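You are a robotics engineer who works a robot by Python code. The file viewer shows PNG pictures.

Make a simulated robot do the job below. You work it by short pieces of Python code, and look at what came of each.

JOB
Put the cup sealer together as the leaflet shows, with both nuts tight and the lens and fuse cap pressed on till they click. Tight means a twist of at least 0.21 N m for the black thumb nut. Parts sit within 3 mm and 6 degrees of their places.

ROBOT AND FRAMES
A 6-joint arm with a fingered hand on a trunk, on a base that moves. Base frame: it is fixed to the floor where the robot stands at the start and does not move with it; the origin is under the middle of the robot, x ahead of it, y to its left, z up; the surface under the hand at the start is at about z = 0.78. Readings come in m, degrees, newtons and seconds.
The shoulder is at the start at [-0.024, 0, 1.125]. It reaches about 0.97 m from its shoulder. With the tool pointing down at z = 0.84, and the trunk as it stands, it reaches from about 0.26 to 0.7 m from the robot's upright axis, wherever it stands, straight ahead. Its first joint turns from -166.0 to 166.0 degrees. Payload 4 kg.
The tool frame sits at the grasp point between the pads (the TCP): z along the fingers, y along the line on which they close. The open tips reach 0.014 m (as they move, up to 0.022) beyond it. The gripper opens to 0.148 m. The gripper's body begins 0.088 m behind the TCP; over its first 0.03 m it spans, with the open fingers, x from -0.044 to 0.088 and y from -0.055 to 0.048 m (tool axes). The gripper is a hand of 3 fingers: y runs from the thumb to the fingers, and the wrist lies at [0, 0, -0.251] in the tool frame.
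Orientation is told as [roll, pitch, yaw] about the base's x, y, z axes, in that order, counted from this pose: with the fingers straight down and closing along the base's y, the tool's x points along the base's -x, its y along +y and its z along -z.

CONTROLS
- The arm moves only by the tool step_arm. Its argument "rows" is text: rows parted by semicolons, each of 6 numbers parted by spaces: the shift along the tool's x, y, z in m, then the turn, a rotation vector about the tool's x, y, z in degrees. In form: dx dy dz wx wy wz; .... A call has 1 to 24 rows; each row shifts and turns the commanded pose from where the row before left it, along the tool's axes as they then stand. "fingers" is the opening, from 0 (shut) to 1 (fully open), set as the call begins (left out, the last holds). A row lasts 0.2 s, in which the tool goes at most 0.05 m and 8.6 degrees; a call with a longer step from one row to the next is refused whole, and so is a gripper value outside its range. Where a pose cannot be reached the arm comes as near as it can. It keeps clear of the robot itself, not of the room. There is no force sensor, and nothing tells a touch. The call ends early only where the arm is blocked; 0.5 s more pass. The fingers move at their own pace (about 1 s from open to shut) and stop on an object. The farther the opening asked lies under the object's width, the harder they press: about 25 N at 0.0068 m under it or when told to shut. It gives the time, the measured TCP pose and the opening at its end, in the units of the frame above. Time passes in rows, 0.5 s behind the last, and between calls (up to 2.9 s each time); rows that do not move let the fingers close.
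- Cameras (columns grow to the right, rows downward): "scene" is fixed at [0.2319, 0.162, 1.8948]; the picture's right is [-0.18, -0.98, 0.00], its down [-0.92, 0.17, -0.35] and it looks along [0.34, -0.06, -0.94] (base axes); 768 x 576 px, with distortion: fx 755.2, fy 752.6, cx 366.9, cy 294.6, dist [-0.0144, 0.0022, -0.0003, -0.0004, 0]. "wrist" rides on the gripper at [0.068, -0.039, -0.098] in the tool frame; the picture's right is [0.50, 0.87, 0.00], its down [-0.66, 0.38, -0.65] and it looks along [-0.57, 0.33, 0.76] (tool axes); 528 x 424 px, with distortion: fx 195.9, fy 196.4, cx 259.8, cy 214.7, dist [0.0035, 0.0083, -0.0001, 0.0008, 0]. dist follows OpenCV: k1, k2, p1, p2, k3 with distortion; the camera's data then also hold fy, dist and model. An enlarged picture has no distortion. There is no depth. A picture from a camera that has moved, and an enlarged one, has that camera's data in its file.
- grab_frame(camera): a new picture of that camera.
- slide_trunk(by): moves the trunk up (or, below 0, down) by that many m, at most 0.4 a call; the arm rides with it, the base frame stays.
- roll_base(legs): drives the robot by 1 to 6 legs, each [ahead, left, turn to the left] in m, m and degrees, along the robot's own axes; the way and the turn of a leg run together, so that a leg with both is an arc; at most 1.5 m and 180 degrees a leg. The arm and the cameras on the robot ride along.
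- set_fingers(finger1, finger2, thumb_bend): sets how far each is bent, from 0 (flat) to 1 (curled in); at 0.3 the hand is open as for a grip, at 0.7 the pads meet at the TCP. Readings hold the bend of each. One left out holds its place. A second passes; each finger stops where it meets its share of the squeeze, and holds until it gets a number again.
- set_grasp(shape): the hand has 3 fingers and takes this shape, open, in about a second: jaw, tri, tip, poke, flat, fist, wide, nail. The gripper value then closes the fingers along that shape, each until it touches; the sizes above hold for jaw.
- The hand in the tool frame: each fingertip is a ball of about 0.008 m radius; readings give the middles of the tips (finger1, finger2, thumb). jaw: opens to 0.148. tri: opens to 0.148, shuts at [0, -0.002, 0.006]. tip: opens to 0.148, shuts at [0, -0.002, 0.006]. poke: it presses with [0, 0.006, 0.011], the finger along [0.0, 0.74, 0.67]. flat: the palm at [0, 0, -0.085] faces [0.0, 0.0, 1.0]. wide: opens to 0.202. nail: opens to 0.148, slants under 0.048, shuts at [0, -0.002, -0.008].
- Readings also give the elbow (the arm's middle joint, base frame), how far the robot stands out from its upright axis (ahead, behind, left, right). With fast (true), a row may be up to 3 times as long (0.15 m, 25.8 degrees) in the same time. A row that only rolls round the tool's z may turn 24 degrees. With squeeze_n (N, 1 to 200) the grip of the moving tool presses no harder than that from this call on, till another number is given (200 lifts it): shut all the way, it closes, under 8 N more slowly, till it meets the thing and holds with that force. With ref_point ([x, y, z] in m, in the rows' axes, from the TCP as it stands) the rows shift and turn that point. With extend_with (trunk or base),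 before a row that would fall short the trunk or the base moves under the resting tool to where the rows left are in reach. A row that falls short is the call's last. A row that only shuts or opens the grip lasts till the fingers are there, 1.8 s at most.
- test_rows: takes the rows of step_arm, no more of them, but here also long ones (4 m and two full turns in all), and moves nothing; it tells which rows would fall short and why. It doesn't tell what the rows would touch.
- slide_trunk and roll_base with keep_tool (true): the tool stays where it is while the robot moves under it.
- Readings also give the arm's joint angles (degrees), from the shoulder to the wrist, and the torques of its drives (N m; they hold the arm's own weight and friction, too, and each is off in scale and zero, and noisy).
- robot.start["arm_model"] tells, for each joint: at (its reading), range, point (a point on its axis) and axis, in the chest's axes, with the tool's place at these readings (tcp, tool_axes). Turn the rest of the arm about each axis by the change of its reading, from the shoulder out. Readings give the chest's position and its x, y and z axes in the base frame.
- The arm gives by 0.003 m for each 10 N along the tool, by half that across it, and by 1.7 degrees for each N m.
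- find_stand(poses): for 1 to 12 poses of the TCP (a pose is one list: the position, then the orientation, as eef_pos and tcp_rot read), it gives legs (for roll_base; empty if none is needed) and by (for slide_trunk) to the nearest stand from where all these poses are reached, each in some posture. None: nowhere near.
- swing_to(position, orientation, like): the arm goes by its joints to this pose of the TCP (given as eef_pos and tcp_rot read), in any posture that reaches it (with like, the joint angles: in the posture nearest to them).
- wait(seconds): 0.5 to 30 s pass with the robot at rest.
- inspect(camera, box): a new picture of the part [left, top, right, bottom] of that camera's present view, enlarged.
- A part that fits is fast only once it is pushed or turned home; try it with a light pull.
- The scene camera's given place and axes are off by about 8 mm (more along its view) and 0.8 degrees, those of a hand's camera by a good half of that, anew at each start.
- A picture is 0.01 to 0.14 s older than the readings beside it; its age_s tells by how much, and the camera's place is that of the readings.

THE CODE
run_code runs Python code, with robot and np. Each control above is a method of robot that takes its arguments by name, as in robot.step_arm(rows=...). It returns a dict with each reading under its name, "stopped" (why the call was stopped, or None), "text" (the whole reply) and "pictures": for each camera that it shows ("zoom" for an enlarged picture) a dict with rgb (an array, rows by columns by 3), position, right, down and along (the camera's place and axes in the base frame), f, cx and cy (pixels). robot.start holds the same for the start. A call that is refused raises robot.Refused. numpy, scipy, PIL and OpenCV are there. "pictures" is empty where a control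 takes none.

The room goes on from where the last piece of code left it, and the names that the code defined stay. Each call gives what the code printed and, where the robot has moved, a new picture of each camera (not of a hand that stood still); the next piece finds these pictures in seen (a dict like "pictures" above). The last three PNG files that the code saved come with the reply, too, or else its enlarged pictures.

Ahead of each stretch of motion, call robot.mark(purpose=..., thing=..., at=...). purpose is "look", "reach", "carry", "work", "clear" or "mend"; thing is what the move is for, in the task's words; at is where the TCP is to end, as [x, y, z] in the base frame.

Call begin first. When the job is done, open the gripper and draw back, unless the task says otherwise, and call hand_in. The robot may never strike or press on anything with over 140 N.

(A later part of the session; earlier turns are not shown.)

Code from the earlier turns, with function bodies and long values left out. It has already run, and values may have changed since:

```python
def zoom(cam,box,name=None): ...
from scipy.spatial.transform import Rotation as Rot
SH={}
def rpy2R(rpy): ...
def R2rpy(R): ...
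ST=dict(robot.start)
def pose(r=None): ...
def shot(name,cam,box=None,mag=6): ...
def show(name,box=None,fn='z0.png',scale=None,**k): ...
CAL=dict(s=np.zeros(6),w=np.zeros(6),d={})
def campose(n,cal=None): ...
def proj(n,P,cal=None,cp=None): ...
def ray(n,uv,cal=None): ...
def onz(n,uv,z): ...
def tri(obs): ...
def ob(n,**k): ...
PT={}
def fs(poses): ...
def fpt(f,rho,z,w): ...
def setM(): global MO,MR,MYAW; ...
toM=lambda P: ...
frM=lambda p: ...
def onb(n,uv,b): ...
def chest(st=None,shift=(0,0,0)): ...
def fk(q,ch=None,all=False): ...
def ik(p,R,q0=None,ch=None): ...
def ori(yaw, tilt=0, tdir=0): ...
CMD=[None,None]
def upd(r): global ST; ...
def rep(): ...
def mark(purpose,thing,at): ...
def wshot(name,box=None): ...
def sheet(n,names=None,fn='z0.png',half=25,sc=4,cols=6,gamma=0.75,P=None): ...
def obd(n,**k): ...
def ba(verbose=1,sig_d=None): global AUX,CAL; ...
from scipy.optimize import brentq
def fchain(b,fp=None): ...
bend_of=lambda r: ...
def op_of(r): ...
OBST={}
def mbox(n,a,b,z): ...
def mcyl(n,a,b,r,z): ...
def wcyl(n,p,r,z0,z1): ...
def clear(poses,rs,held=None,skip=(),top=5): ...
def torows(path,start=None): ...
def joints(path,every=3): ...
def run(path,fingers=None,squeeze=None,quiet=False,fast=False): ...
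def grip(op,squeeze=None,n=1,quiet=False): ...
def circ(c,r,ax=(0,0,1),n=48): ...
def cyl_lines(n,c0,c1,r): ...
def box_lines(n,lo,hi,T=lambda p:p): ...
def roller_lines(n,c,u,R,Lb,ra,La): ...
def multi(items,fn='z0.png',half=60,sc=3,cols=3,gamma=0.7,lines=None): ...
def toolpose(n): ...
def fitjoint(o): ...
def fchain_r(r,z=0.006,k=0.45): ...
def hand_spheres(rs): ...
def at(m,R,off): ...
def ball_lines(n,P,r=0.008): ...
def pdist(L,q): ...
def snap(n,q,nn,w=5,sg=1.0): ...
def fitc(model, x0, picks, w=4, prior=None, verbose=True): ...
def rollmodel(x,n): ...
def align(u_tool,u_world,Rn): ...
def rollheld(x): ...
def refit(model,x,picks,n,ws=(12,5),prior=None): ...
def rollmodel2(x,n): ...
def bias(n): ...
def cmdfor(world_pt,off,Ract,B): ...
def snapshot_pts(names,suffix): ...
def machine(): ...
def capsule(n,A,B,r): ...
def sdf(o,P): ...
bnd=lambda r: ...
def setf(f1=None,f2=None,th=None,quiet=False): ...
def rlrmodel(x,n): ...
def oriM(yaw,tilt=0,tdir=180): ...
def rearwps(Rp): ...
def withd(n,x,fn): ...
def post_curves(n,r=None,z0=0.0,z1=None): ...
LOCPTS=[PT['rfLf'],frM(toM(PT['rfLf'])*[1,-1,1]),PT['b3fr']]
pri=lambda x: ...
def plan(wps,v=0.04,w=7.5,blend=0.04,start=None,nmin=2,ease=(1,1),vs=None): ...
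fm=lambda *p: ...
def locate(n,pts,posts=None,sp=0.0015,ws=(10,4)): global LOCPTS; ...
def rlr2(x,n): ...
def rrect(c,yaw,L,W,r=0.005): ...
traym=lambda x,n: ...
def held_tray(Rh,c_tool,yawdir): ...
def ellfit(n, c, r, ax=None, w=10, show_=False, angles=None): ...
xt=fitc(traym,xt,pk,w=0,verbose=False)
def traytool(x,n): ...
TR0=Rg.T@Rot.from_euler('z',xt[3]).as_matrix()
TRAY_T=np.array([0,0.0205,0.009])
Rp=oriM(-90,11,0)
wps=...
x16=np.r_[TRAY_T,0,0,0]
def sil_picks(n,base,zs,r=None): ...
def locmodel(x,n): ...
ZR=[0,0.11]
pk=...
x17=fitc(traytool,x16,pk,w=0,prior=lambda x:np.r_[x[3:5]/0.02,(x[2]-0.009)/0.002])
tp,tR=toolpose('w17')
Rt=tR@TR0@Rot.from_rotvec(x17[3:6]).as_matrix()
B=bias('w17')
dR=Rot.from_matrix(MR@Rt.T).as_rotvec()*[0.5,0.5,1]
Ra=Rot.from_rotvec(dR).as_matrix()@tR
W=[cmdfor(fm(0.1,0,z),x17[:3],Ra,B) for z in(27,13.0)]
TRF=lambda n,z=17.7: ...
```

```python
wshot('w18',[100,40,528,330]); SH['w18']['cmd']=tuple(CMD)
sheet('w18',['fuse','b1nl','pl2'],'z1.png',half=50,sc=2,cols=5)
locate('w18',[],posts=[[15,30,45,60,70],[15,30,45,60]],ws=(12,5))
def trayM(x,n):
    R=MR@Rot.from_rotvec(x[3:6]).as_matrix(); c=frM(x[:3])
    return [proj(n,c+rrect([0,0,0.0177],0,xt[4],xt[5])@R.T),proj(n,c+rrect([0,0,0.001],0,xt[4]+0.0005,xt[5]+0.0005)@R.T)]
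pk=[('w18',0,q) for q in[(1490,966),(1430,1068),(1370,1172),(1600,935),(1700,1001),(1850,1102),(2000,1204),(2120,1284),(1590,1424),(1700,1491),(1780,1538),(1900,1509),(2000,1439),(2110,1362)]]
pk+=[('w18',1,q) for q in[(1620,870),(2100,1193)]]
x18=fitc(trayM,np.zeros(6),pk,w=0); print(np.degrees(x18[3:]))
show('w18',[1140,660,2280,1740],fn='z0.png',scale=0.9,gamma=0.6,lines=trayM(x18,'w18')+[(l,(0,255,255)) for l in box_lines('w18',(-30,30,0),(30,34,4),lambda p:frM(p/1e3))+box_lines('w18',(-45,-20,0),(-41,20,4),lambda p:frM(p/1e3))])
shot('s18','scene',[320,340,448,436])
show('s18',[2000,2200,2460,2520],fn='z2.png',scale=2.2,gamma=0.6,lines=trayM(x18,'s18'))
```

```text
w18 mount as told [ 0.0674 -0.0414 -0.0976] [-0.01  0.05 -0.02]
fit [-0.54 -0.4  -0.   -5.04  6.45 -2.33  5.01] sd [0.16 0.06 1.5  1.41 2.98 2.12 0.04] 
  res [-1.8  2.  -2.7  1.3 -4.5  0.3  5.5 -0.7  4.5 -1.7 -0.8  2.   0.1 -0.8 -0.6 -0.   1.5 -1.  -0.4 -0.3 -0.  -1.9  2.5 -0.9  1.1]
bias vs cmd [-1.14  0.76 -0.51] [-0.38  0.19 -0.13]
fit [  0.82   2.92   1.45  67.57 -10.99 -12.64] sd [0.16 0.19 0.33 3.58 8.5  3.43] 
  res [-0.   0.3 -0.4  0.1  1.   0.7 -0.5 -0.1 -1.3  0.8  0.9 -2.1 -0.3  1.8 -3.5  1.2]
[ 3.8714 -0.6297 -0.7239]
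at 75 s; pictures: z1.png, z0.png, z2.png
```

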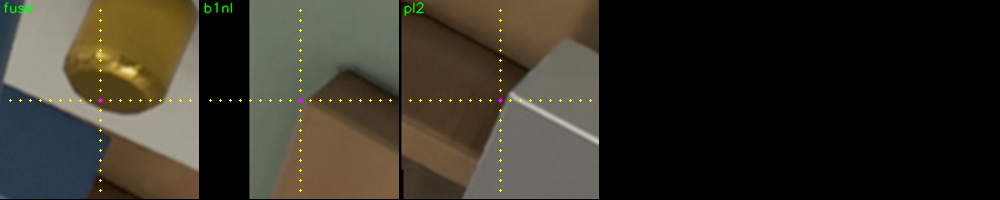

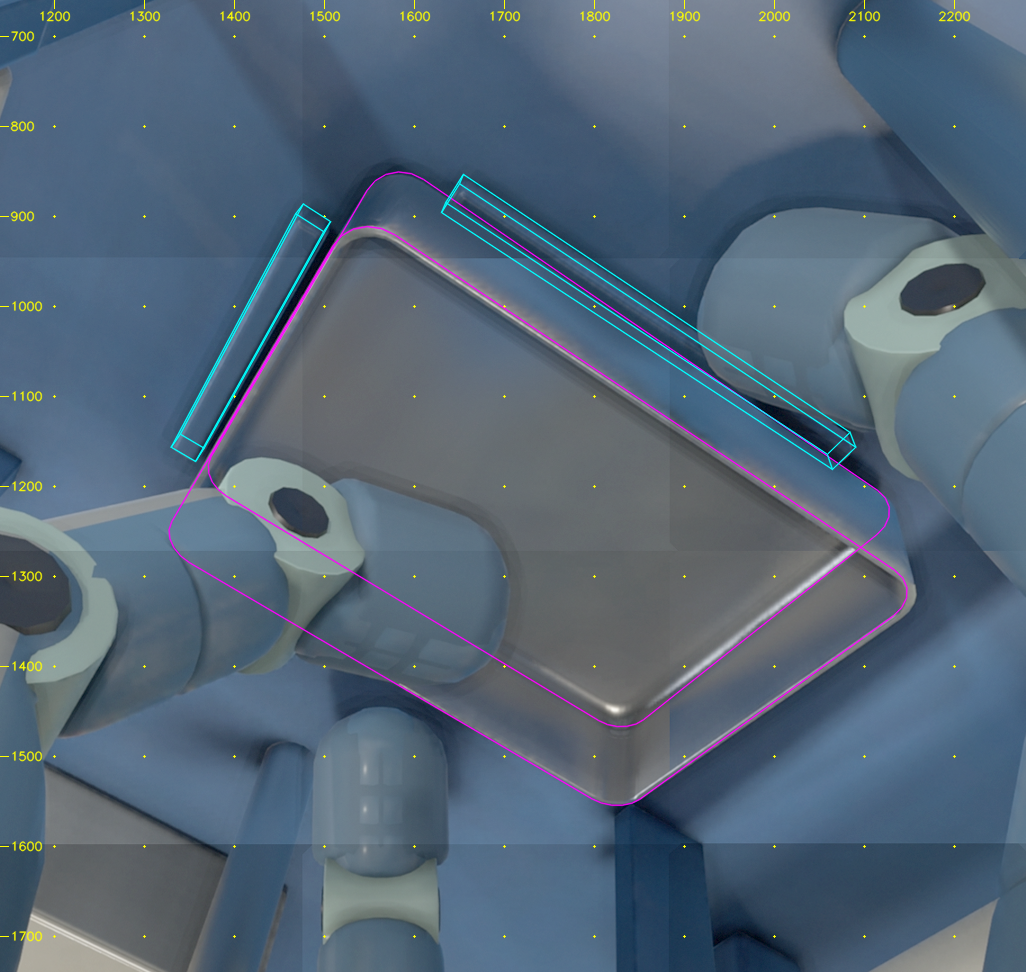

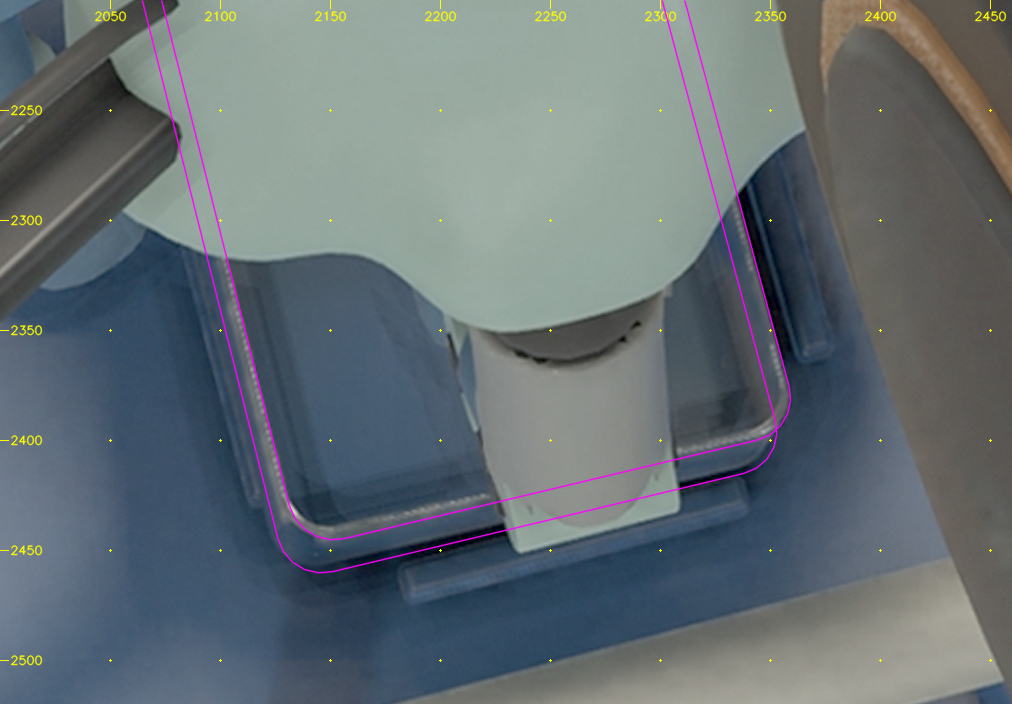

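```python
tp,tR=toolpose('w18'); tips=toM(tp+np.array(ST['fingertips'])@tR.T)*1e3; print(tips)
rt=brentq(lambda r:toM(tp+tR@fpt('f1',r,0.006,0))[1]-(0.0287+0.0078),0.02,0.06); print(rt,bnd(rt))
mark('mend','drip tray',tp)
setf(bnd(rt))
wshot('w19',[190,110,380,290]); CAL['d']['w19']=np.r_[toolpose('w18')[0]-SH['w19']['tp'],Rot.from_matrix(toolpose('w18')[1]@SH['w19']['tR'].T).as_rotvec()]
show('w19',[1140,660,2280,1740],fn='z0.png',scale=0.9,gamma=0.6,lines=trayM(np.zeros(6),'w19'))
```

```text
[[  5.4031  43.656   15.9589]
 [  5.5544 -40.9298  17.8431]
 [ -8.5847   2.3192  36.0276]]
0.039949054813707745 0.5273024064123906
t=76.1 p=[0.466  0.1003 0.8281] rot=[-11.1, -0.5, -85.6] gap=0.0265 bend=[0.52, 0.48, 0.79] stop=None
   err mm=[-0.5  1.2 -0.4] deg=[-0.1  -0.18  0.  ]
   q=[-13.0, 36.2, 0.0, 111.0, -0.9, 36.5, 9.5] tq=[-0.14, -19.13, -0.46, -3.93, -0.06, 0.1, -0.22]
   tips=[[0.036, 0.0206, 0.0058], [-0.0421, 0.0254, 0.0063], [0.0001, 0.0069, -0.0076]] chest=[0.0272, 0.0004, 1.1302]
w19 mount as told [ 0.0674 -0.0415 -0.0974] [-0.02  0.04 -0.04]
at 76 s; pictures: scene, wrist, z0.png
```

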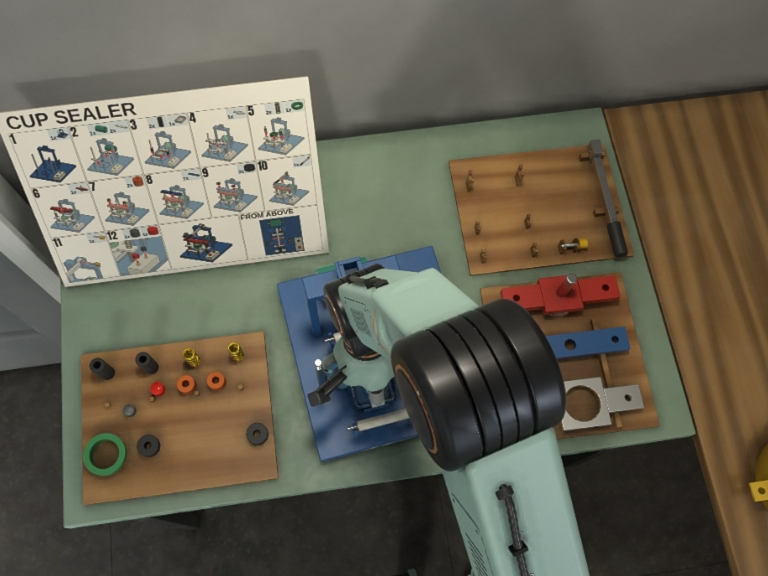

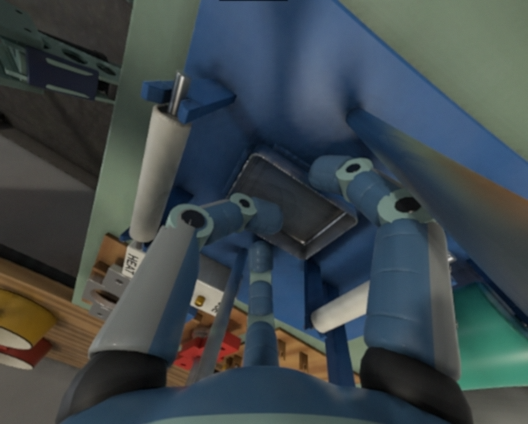

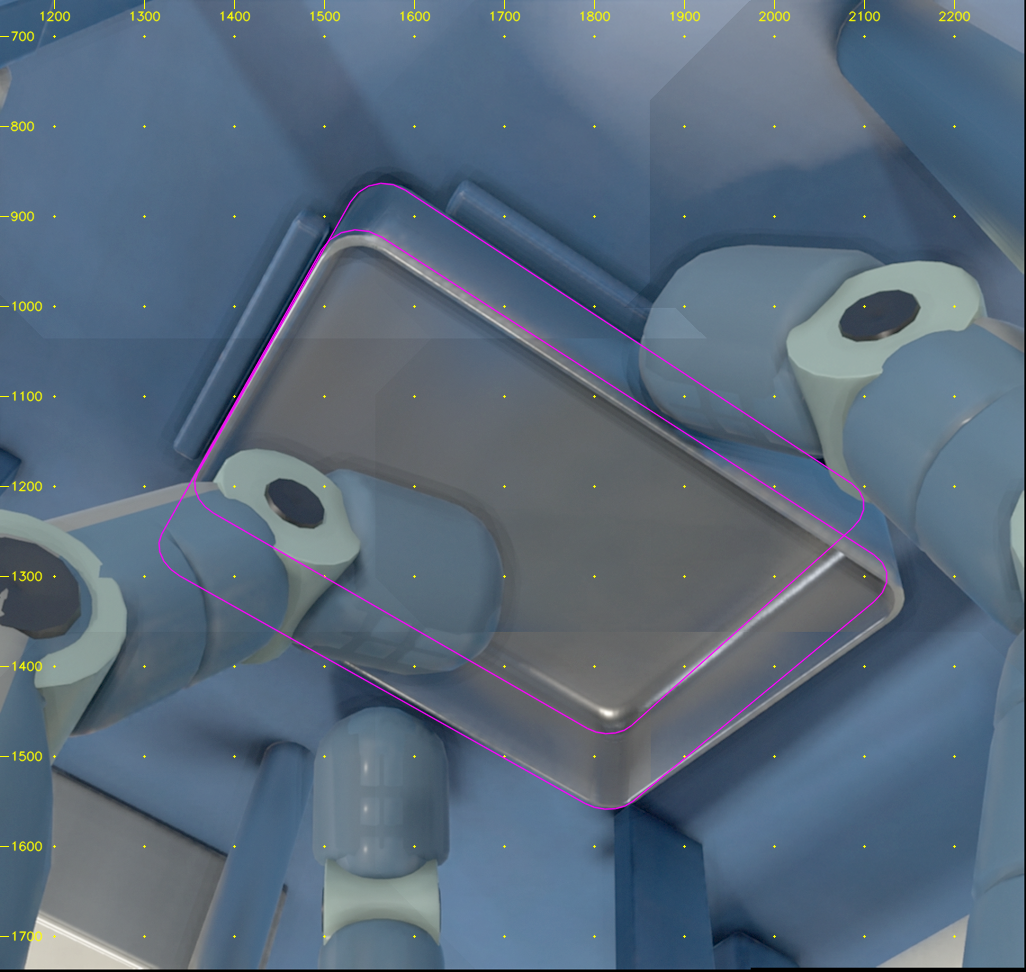

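```python
setf(bnd(0.0375))
setf(bnd(0.047))
wshot('w20',[190,110,380,290]); CAL['d']['w20']=np.r_[toolpose('w18')[0]-SH['w20']['tp'],Rot.from_matrix(toolpose('w18')[1]@SH['w20']['tR'].T).as_rotvec()]
show('w20',[1140,660,2280,1740],fn='z0.png',scale=0.9,gamma=0.6,lines=trayM(np.zeros(6),'w20'))
```

```text
t=77.4 p=[0.4661 0.1008 0.8281] rot=[-11.1, -0.5, -85.6] gap=0.0219 bend=[0.54, 0.48, 0.78] stop=None
   err mm=[-0.4  1.7 -0.4] deg=[-0.1  -0.18  0.  ]
   q=[-13.0, 36.2, 0.0, 111.0, -0.9, 36.5, 9.5] tq=[0.72, -19.16, -0.29, -3.28, -0.24, 0.27, -0.25]
   tips=[[0.0319, 0.0191, 0.0062], [-0.0421, 0.0254, 0.0063], [0.0008, 0.0062, -0.0067]] chest=[0.0273, 0.0005, 1.1302]
t=78.3 p=[0.4659 0.1003 0.8281] rot=[-11.1, -0.5, -85.6] gap=0.0339 bend=[0.48, 0.48, 0.78] stop=None
   err mm=[-0.6  1.2 -0.4] deg=[-0.1  -0.18  0.  ]
   q=[-12.9, 36.2, 0.0, 111.0, -0.9, 36.5, 9.5] tq=[-0.17, -19.0, -0.58, -3.88, -0.06, 0.09, -0.25]
   tips=[[0.0428, 0.0252, 0.0063], [-0.0421, 0.0254, 0.0063], [0.0, 0.0062, -0.0098]] chest=[0.0272, 0.0004, 1.1302]
w20 mount as told [ 0.0673 -0.0414 -0.0974] [-0.02  0.05 -0.03]
at 78 s; pictures: scene, wrist, z0.png
```

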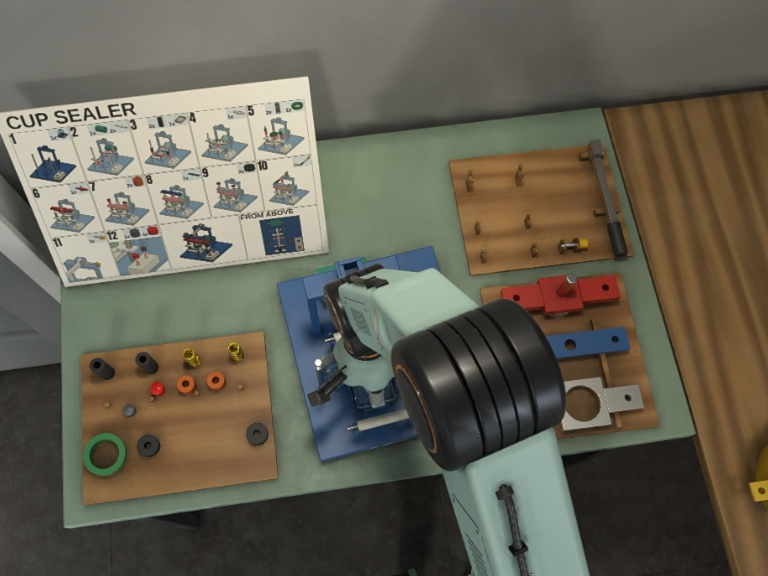

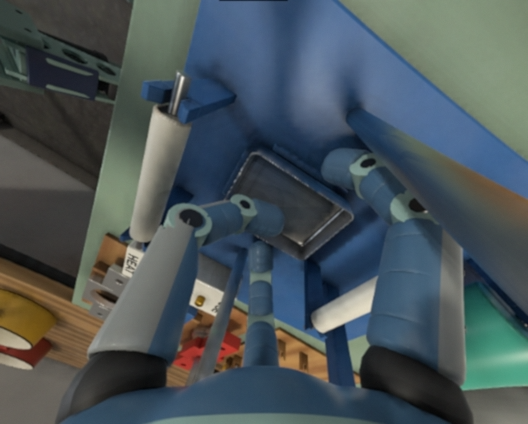

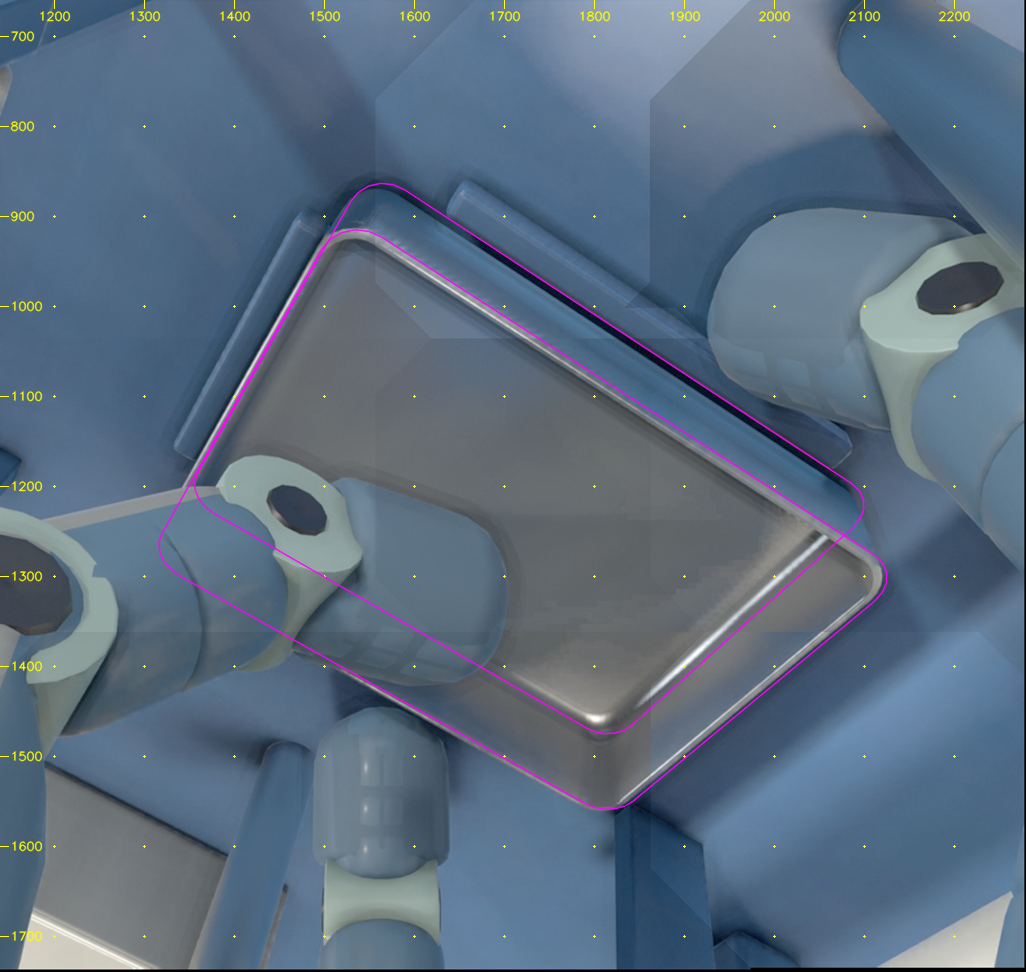

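```python
mbox('tray',(-40,40),(-29,29),(0,18))
BL=(np.array([-0.0003,0.0007,-0.0003]),np.eye(3))
Rg=ori(-60); ZG=np.array([0,0,0.006])
Wg=cmdfor(PT['slv1']-[0,0,0.0075],ZG,Rg,BL)
p0,Rc=CMD
w1=[(p0+[0,0,0.175],Rc)]
w2=[(p0+[0.01,0.05,0.195],ori(-82,8,0),0.04),(Wg[0]+[-0.02,-0.09,0.15],ori(-65),0.08),(Wg[0]+[0,0,0.04],Rg,0.025),Wg]
clear(plan(w1,v=0.004),[0.048,0.048,0.0],top=3); clear(plan(w2,start=w1[0],v=0.004,w=2),0.048,top=3,skip=['slv1']); clear([Wg],0.03,top=3)
joints(plan(w2,start=w1[0]))
mark('clear','drip tray',w1[0][0]); run(plan(w1,v=0.04,ease=(1,0)),quiet=True)
mark('reach','black sleeve',Wg[0]); run(plan(w2,vs=[0.035,0.04,0.035,0.018],w=6),fingers=op_of(0.029),squeeze=10)
wshot('w21',[130,70,400,290]); SH['w21']['cmd']=tuple(CMD)
def tube_lines(n,top,u,L,R,r): return cyl_lines(n,top-u*L,top,R)+[proj(n,circ(top,r,u))]
EZ=np.array([0,0,1.])
show('w21',[780,420,2400,1740],fn='z0.png',scale=0.7,gamma=0.55,lines=tube_lines('w21',PT['slv1'],EZ,0.05,0.011,0.0056))
```

```text
clear: [('tray', np.float64(-1.8), 'th2', 0), ('postL', np.float64(9.4), 'f11', 0), ('postR', np.float64(10.9), 'f21', 0)]
clear: [('slv2', np.float64(-5.0), 'f12', 107), ('postL', np.float64(17.7), 'f12', 3), ('spc2', np.float64(19.8), 'th2', 107)]
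clear: [('slv2', np.float64(6.9), 'f11', 0), ('slv1', np.float64(11.4), 'f12', 0), ('lens', np.float64(24.2), 'th2', 0)]
13 rows; q end [-39.  58.  61.  -6.  55.  13.] min [-40.  16.  61.  -6.  55.  10.] max [-15.  58. 107.  -0.  59.  13.] maxstep [4. 5. 6. 1. 2. 1.] err 0.0
t=83.0 p=[0.5645 0.4209 0.8376] rot=[0.0, 0.0, -60.1] gap=0.0422 bend=[0.59, 0.58, 0.59] stop=None
   err mm=[ 0.1  1.5 -0.1] deg=[-0.  -0.  -0.1]
   q=[-39.6, 58.1, 0.0, 61.0, -6.0, 55.0, 12.9] tq=[-1.78, -26.1, -0.49, -6.05, -0.13, -0.16, -0.21]
   tips=[[0.0249, 0.0148, 0.0062], [-0.0243, 0.015, 0.0069], [0.0004, -0.0285, 0.006]] chest=[0.0272, 0.0004, 1.1302]
w21 mount as told [ 0.0691 -0.0405 -0.0976] [-0.1   0.05  0.06]
at 83 s; pictures: scene, wrist, z0.png
```

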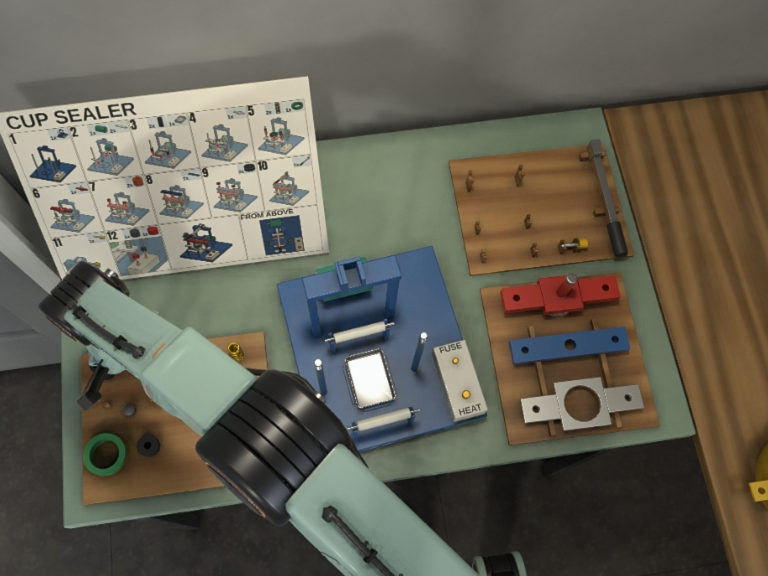

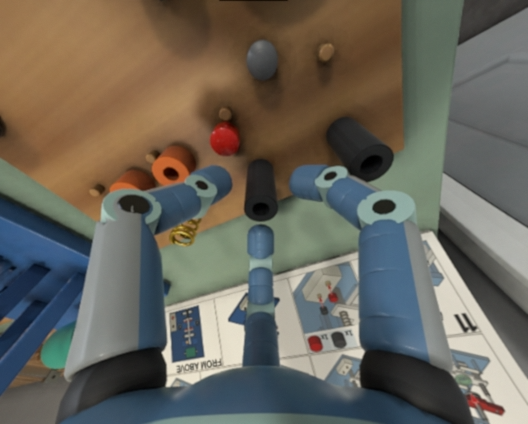

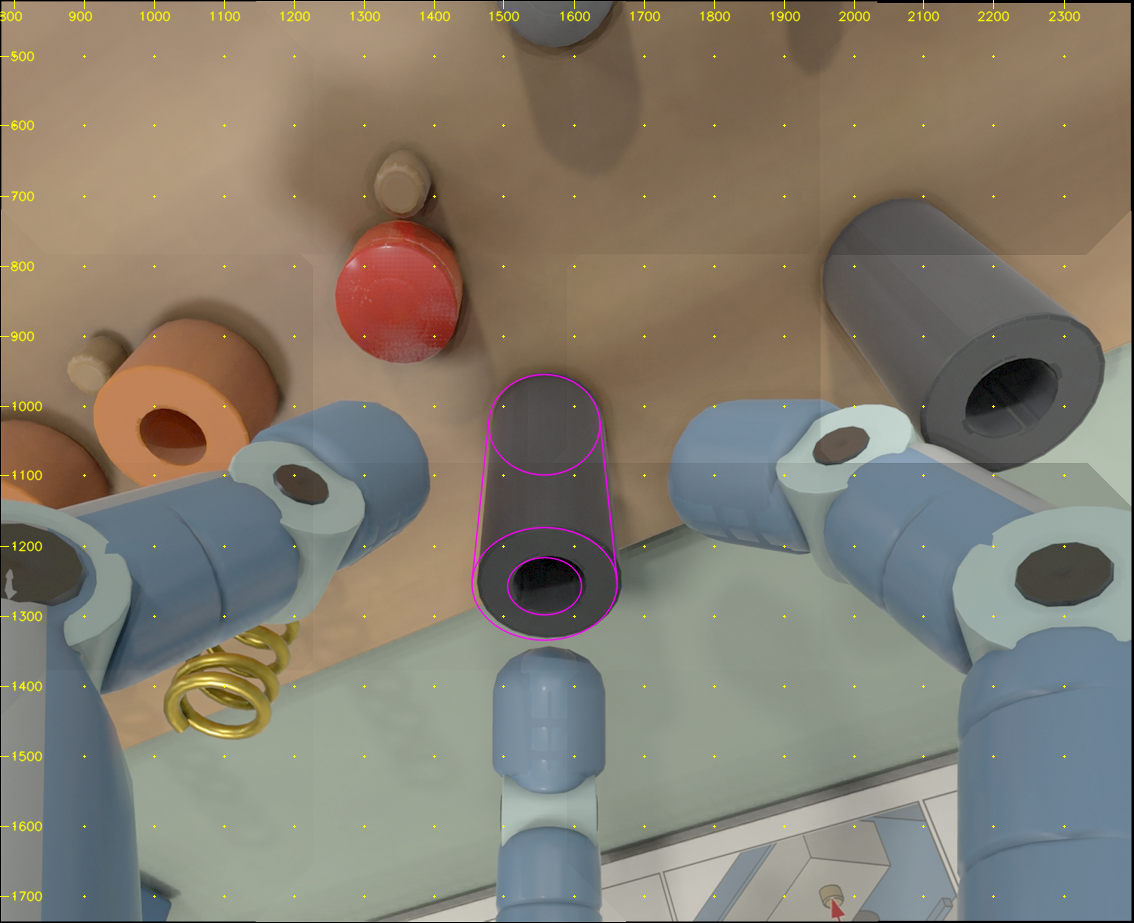

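```python
def tubemodel(L,r):
    def m(x,n):
        tp,tR=toolpose(n); top=tp+tR@x[:3]; u=tR@np.array([x[3],x[4],-1]); u/=np.linalg.norm(u)
        return tube_lines(n,top,u,L,x[5],r)
    return m
def tube_picks(m,x,n,top_ang=None,sil=(0.1,0.3,0.5,0.7),bot=True):
    M=m(x,n); pk=[]; ct=M[1].mean(0); cb=M[0].mean(0); d=(ct-cb)/np.linalg.norm(ct-cb)
    for i in range(0,48,2):
        q=M[0][i]
        if bot and (q-cb)@d/np.linalg.norm(q-cb)<-0.35: pk.append((0,q))
        q=M[1][i]; cs=(q-ct)@d/np.linalg.norm(q-ct)
        if top_ang is None or top_ang(cs): pk.append((1,q))
    for s_ in(2,3):
        for t in sil: pk.append((s_,M[s_][0]*(1-t)+M[s_][1]*t))
    return pk
mS=tubemodel(0.05,0.0056); tp,tR=toolpose('w21'); x=np.r_[tR.T@(PT['slv1']-tp),0,0,0.011]
xs,pk=refit(mS,x,tube_picks(mS,x,'w21',lambda c:c>-0.2),'w21',ws=(9,4),prior=lambda x:np.r_[x[3:5]/0.003,(x[2]+0.0013)/0.0007])
grip(0,squeeze=10)
Rp=oriM(-40)
SLV_B=np.array([0,0,0.049])
BM=(np.array([-0.0007,0.0003,-0.0004]),np.eye(3))
Wp=cmdfor(PT['postL']+[0,0,0.008],SLV_B,Rp,BM)
p0=CMD[0]
wps=[(p0+[0,0,0.02],Rg,0.006),(p0+[-0.01,-0.02,0.11],Rg,0.06),(Wp[0]+[0.01,0.07,0.012],oriM(-45),0.05),Wp]
path=plan(wps,vs=[0.01,0.035,0.04,0.025]); joints(path)
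mark('carry','black sleeve',Wp[0]-[0,0,0.135])
run(path)
wshot('w22',[130,60,400,280]); SH['w22']['cmd']=tuple(CMD)
show('w22',[780,360,2400,1680],fn='z0.png',scale=0.7,gamma=0.55,lines=mS(xs,'w22')+post_curves('w22'))
```

```text
fit [ 0.02 -0.17 -0.98  0.47 -0.01 10.98] sd [0.33 0.2  0.47 2.38 1.81 0.07] 
  res [ 0.4 -0.1 -0.4 -0.4 -0.1  0.1 -0.2  0.3  0.5  0.1 -0.4 -0.1 -0.1  0.2  0.2 -0.  -0.  -0.  -0.2  0.  -0.2  0.   0.   0.5  0.1  0.1 -0.1 -0.1 -0.5 -0.5 -0.5
  2.5  0.2 -0.   0.5]
t=84.7 p=[0.5645 0.4209 0.8377] rot=[0.0, 0.0, -60.1] gap=0.0171 bend=[0.66, 0.66, 0.65] stop=None
   err mm=[0.1 1.5 0. ] deg=[-0.  -0.  -0.1]
   q=[-39.6, 58.1, 0.0, 61.1, -6.0, 54.9, 12.9] tq=[-1.67, -25.88, -0.46, -6.27, -0.12, -0.07, -0.22]
   tips=[[0.0139, 0.0081, 0.0066], [-0.0131, 0.0082, 0.006], [0.0001, -0.0157, 0.0069]] chest=[0.0272, 0.0004, 1.1302]
14 rows; q end [-23.  12. 109.  -4.  52. -30.] min [-40.  12.  61.  -6.  52. -30.] max [-23.  58. 109.  -4.  60.  13.] maxstep [3. 6. 7. 0. 2. 6.] err 0.0
t=87.9 p=[0.4756 0.1691 1.0338] rot=[0.0, -0.2, -35.6] gap=0.0174 bend=[0.66, 0.66, 0.65] stop=None
   err mm=[-2.   0.6  0.6] deg=[-0.12 -0.16 -0.29]
   q=[-23.2, 11.8, 0.0, 109.4, -4.0, 51.8, -28.9] tq=[-0.67, -15.13, -0.66, -6.07, -0.15, -0.01, -0.2]
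   tips=[[0.0142, 0.0082, 0.0052], [-0.0123, 0.0067, 0.0065], [0.0001, -0.0157, 0.0069]] chest=[0.0272, 0.0003, 1.1302]
w22 mount as told [ 0.0678 -0.0402 -0.0976] [ 0.01 -0.02 -0.11]
at 88 s; pictures: scene, wrist, z0.png
```

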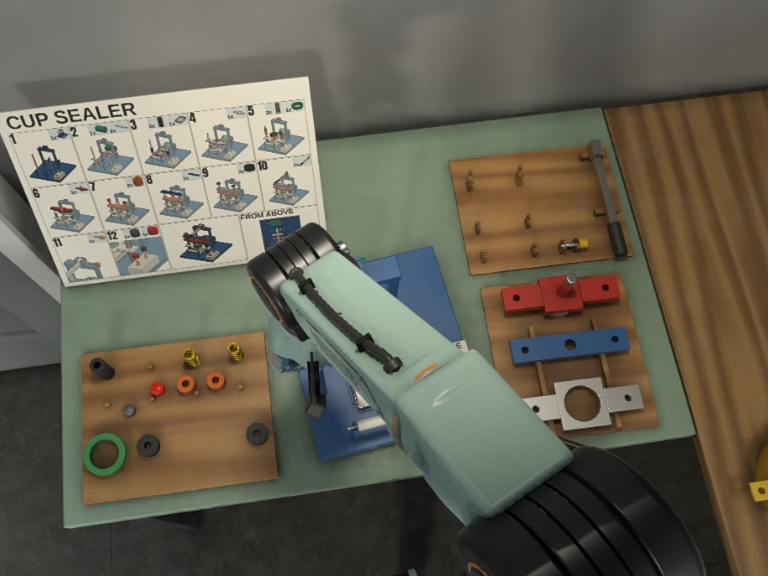

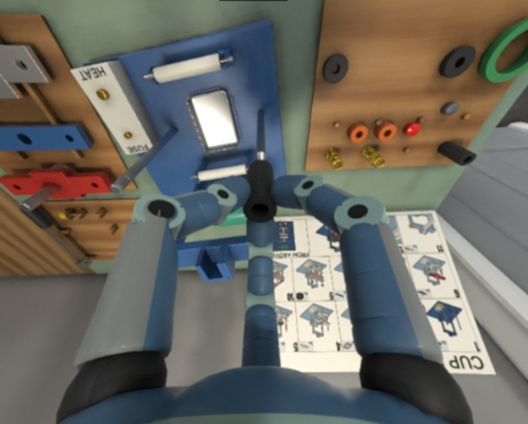

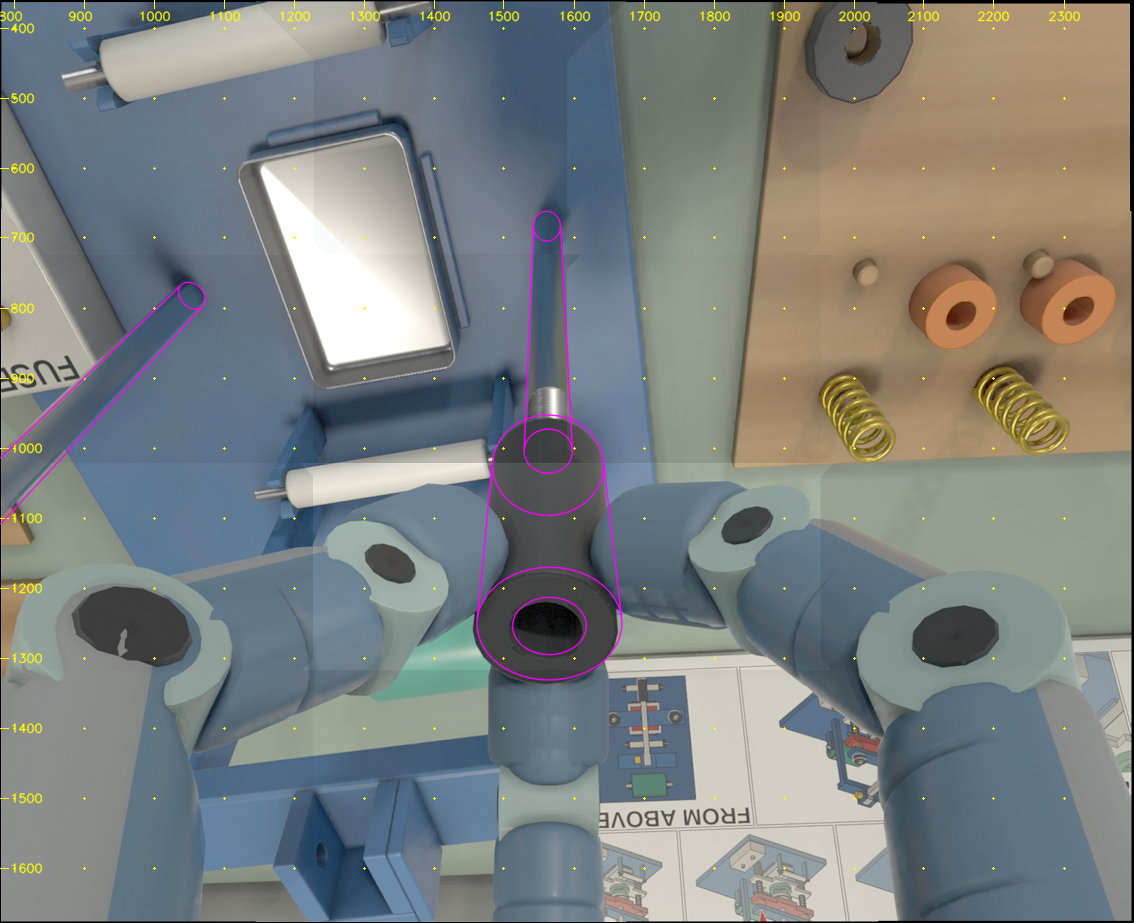

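```python
wshot('w22',[0,20,528,300]); SH['w22']['cmd']=tuple(CMD)
sheet('w22','nutR nutL spc1 spc2 slv2 peg2 heat fuse postR plL barL barC redL redR plun b3fr b3fl pc1 pl1 bsnl lens sprL sprR pl2'.split(),'z0.png',half=25,sc=4,cols=6)
ZR[:]=[0,0.17]
locate('w22',[],posts=[[60,90,110,130,145],[60,90,120,140,150]],ws=(8,4))
x22,pk=refit(mS,xs,tube_picks(mS,xs,'w22',lambda c:abs(c)>0.45,sil=(0.05,0.15)),'w22',ws=(9,4),prior=lambda x:np.r_[x[3:5]/0.03,(x[5]-0.01098)/0.00003,(x[2]+0.001)/0.001])
def tube_report(n,x,L):
    tp,tR=toolpose(n); u=np.array([x[3],x[4],-1]); u/=np.linalg.norm(u); b=x[:3]-u*L
    print('bottom M',(toM(tp+tR@b)*1e3).round(2),'axis',np.degrees((tR@u)@MR).round(2)[:2],'tool',(b*1e3).round(2)); return b,u
tube_report('w22',x22,0.05)
show('w22',[1380,800,1750,1380],fn='z1.png',scale=1.6,gamma=0.45,lines=mS(x22,'w22')+post_curves('w22'),pts={i:p[2] for i,p in enumerate(pk)})
```

```text
w22 mount as told [ 0.0678 -0.0402 -0.0976] [ 0.01 -0.02 -0.11]
fit [ 0.99 -0.5   0.    0.22 -1.11  1.17  4.94] sd [0.43 0.2  1.5  1.58 1.75 2.48 0.03] 
  res [-0.3  0.1 -0.3  0.1 -0.1  0.3 -0.1  0.2 -0.4  0.1 -0.1 -0.2  0.9  0.   0.1  0.  -0.2  0.2 -0.1 -0.4  0.7 -0.3  0.   0.1 -0.4  0.4 -0.3]
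bias vs cmd [-0.98  0.08  0.65] [-0.1  -0.23 -0.22]
fit [-0.44 -0.38 -1.66  0.16 -5.1  10.99] sd [0.24 0.16 0.34 2.56 2.47 0.03] 
  res [ 0.3  2.7 -0.2  3.9 -0.2 -1.9  0.8 -1.2  0.5 -0.6 -1.   0.3 -0.5 -3.8 -0.4  3.9 -0.4  0.4  1.2  1.  -1.2 -0.9 -2.4  3.  -1.2  4.1 -0.2 -0.5 -0.3  0.  -0.2
  0.5 -0.7]
bottom M [  0.15  69.24 185.22] axis [-0.41 -0.1 ] tool [-0.45 -0.13 48.34]
at 88 s; pictures: z0.png, z1.png
```

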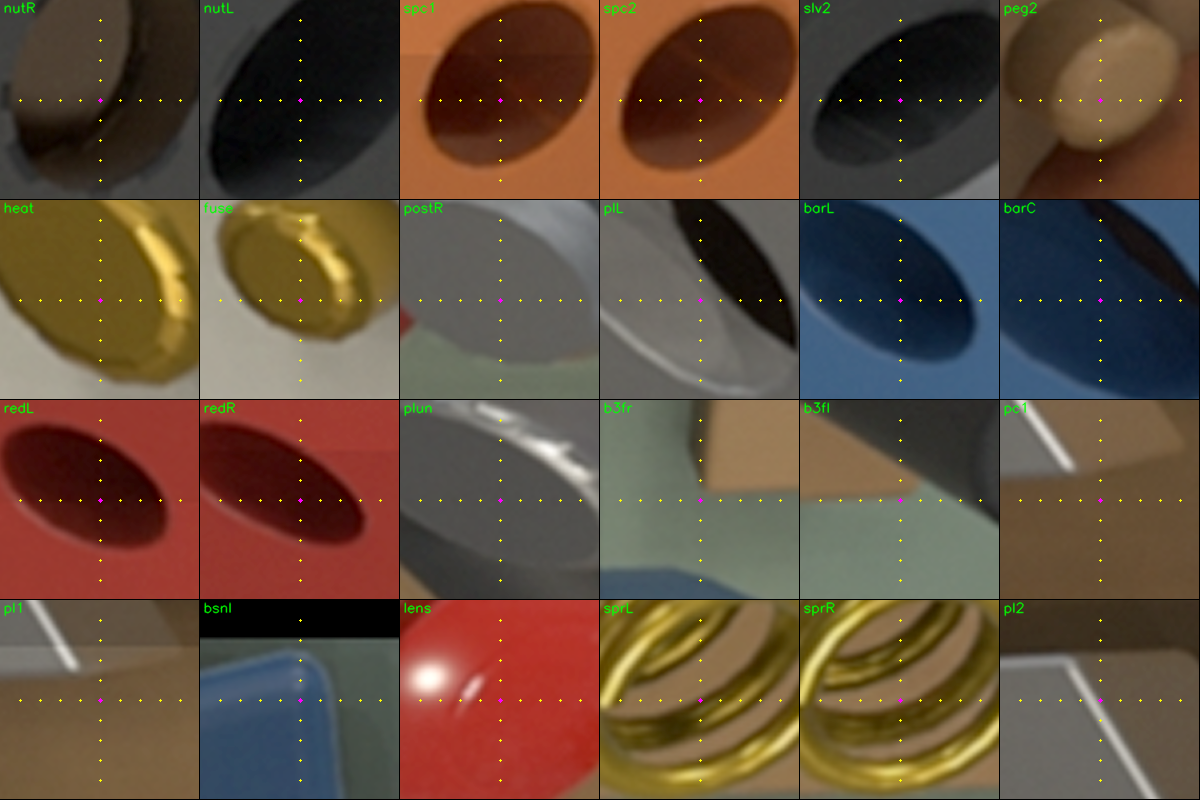

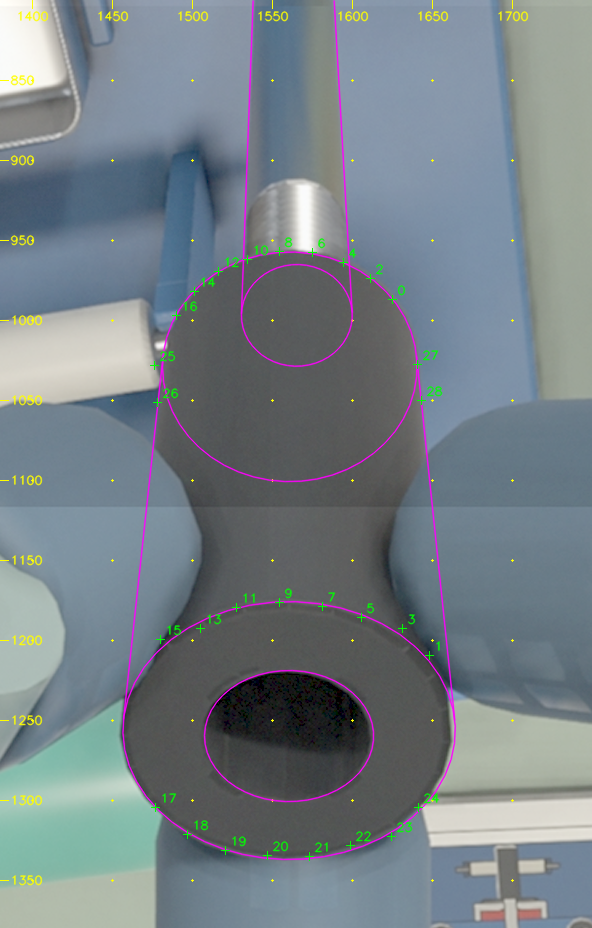

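```python
obd('w22',spc1=(2.5,-4.2),spc2=(2.2,-3.2),slv2=(2.8,-2.8),peg2=(4.2,-3.2),fuse=(-5,-5.8),redL=(-3.8,-3.2),redR=(-5.8,-4),b3fr=(1.8,-2.5),pc1=(-6.2,-7),pl1=(-5.8,-7.2),pl2=(-7.5,-10))
b,u=tube_report('w22',x22,0.05); B=bias('w22'); Ra=align(u,EZ,toolpose('w22')[1])
postp=lambda k,z: np.r_[PT[k][:2],MO[2]+z/1e3]
W=[cmdfor(postp('postL',z),b,Ra,B) for z in(181,158)]
run(plan([(*W[0],0.001),W[1]],v=0.005,w=0.5))
wshot('w23',[216,130,304,240])
show('w23',[1300,780,1824,1440],fn='z1.png',scale=1.3,gamma=0.45,lines=mS(x22,'w23'))
```

```text
bottom M [  0.15  69.24 185.22] axis [-0.41 -0.1 ] tool [-0.45 -0.13 48.34]
t=89.7 p=[0.4764 0.1697 1.0067] rot=[-0.2, 0.2, -35.6] gap=0.0172 bend=[0.66, 0.66, 0.65] stop=None
   err mm=[-1.3  0.4  0.8] deg=[ 0.08 -0.12 -0.29]
   q=[-23.0, 14.3, 0.0, 110.8, -3.9, 48.3, -28.9] tq=[-0.56, -15.47, -0.35, -5.39, 0.01, 0.1, -0.2]
   tips=[[0.0142, 0.0082, 0.0052], [-0.0123, 0.0067, 0.0065], [0.0001, -0.0157, 0.0069]] chest=[0.0273, 0.0003, 1.1302]
w23 mount as told [ 0.0682 -0.0397 -0.0967] [ 0.   -0.05 -0.04]
at 90 s; pictures: scene, wrist, z1.png
```

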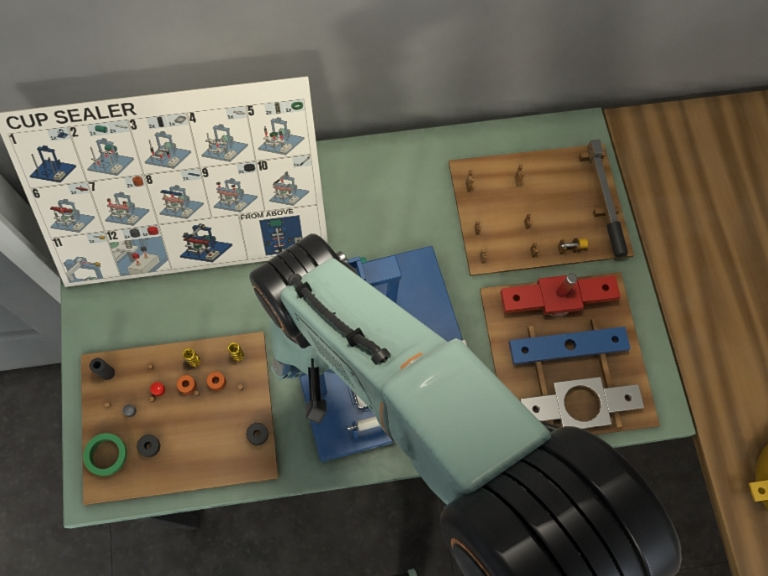

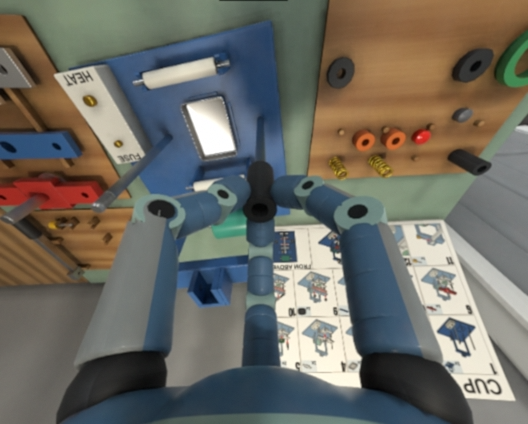

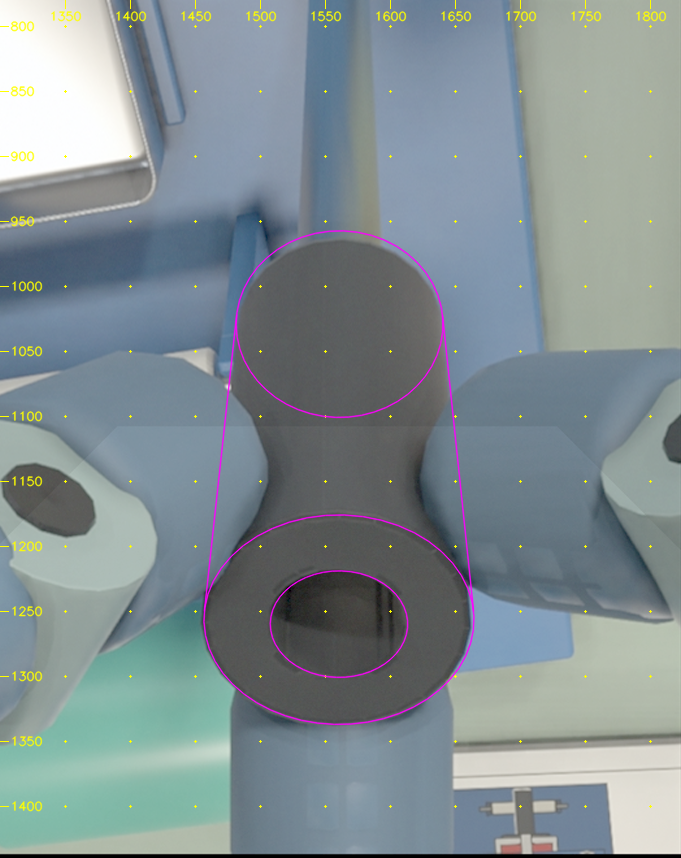

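```python
Wd=cmdfor(postp('postL',48)+[0.0009,-0.0001,0],b,Ra,B)
mark('carry','black sleeve',Wd[0])
run(plan([(CMD[0]+[0.0009,-0.0001,-0.012],CMD[1],0.003),Wd],v=0.02))
wshot('w24',[130,80,400,400]); SH['w24']['cmd']=tuple(CMD)
show('w24',[1100,700,2100,2400],fn='z0.png',scale=0.6,gamma=0.55,lines=mS(x22,'w24')+post_curves('w24',None,0.06,0.1745))
```

```text
t=91.5 p=[0.477  0.1696 0.8966] rot=[-0.3, 0.3, -35.6] gap=0.0169 bend=[0.66, 0.66, 0.65] stop=None
   err mm=[-1.6  0.4  0.7] deg=[ 0.06  0.02 -0.29]
   q=[-22.2, 26.1, 0.0, 114.3, -5.1, 33.0, -28.0] tq=[0.0, -18.12, -0.26, -4.56, -0.02, -0.15, -0.25]
   tips=[[0.0138, 0.0076, 0.0063], [-0.0123, 0.0067, 0.0065], [0.0001, -0.0157, 0.0069]] chest=[0.0272, 0.0004, 1.1302]
w24 mount as told [ 0.0691 -0.0399 -0.0962] [-0.04 -0.05 -0.05]
at 92 s; pictures: scene, wrist, z0.png
```

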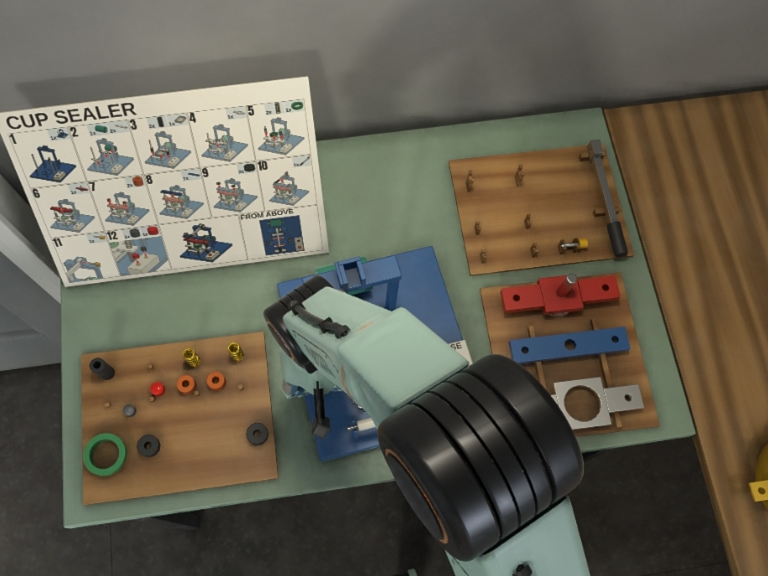

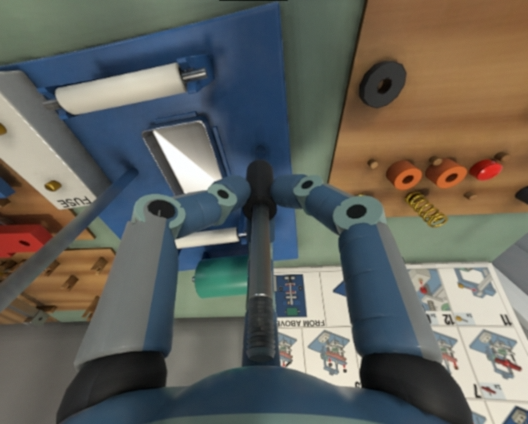

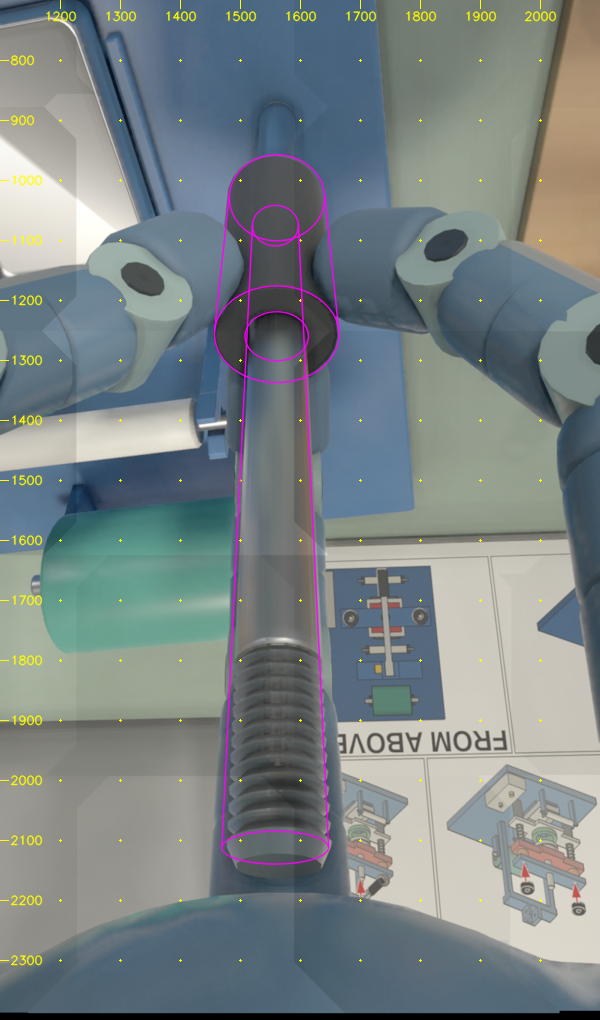

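```python
wshot('w24',[0,0,528,400]); SH['w24']['cmd']=tuple(CMD)
sheet('w24','postL fuse spc1 spc2 nutR redL peg2 bsi bsnl lfA lfB b3fr'.split(),'z1.png',half=50,sc=2,cols=6)
mcyl('slvL',0,70,11,(0,50)); OBST.pop('slv1',None)
Rg=ori(-50); Wg=cmdfor(PT['slv2']-[0,0,0.007],ZG,Rg,(np.array([0,0.0009,-0.0002]),np.eye(3)))
p0,Rc=CMD
w1=[(p0+[0,0,0.105],Rc)]
w2=[(p0+[0.005,0.06,0.12],Rc,0.04),(Wg[0]+[-0.02,-0.07,0.11],Rg,0.07),(Wg[0]+[0,0,0.035],Rg,0.02),Wg]
clear(plan(w1,v=0.004)+plan(w2,start=w1[0],v=0.004,w=2),0.029,top=4); joints(plan(w2,start=w1[0]))
mark('clear','black sleeve',w1[0][0]); run([tuple(CMD)]*2+plan(w1,v=0.035,ease=(1,0)),fingers=op_of(0.029),quiet=True)
mark('reach','black sleeve',Wg[0]); run(plan(w2,vs=[0.035,0.04,0.035,0.018],w=6))
wshot('w25',[216,130,304,240])
show('w25',[1300,780,1824,1440],fn='z0.png',scale=1.0,gamma=0.5,lines=mS(xs,'w25'))
```

```text
w24 mount as told [ 0.0691 -0.0399 -0.0962] [-0.04 -0.05 -0.05]
clear: [('postL', np.float64(7.0), 'palm', 0), ('slv2', np.float64(10.3), 'f12', 128), ('beam', np.float64(16.8), 'f20', 9), ('legL', np.float64(23.8), 'f20', 0)]
12 rows; q end [-43.  69.  39.  -6.  67.   5.] min [-44.  16.  39.  -6.  49. -27.] max [-25.  69. 109.  -4.  68.   6.] maxstep [ 4.  8. 11.  0.  3.  5.] err 0.0
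t=97.3 p=[0.5669 0.4844 0.8401] rot=[0.2, -0.1, -50.0] gap=0.0419 bend=[0.59, 0.59, 0.59] stop=None
   err mm=[-0.  -0.7  2. ] deg=[ 0.05 -0.22  0.  ]
   q=[-43.5, 68.5, 0.0, 39.4, -5.8, 66.5, 5.6] tq=[-2.21, -27.13, -0.65, -7.09, -0.01, -0.03, -0.24]
   tips=[[0.0246, 0.0144, 0.0065], [-0.0256, 0.0147, 0.0065], [-0.0008, -0.0292, 0.0051]] chest=[0.0271, 0.0002, 1.1302]
w25 mount as told [ 0.0701 -0.0399 -0.0969] [ 0.02 -0.06 -0.  ]
at 97 s; pictures: scene, wrist, z1.png, z0.png
```

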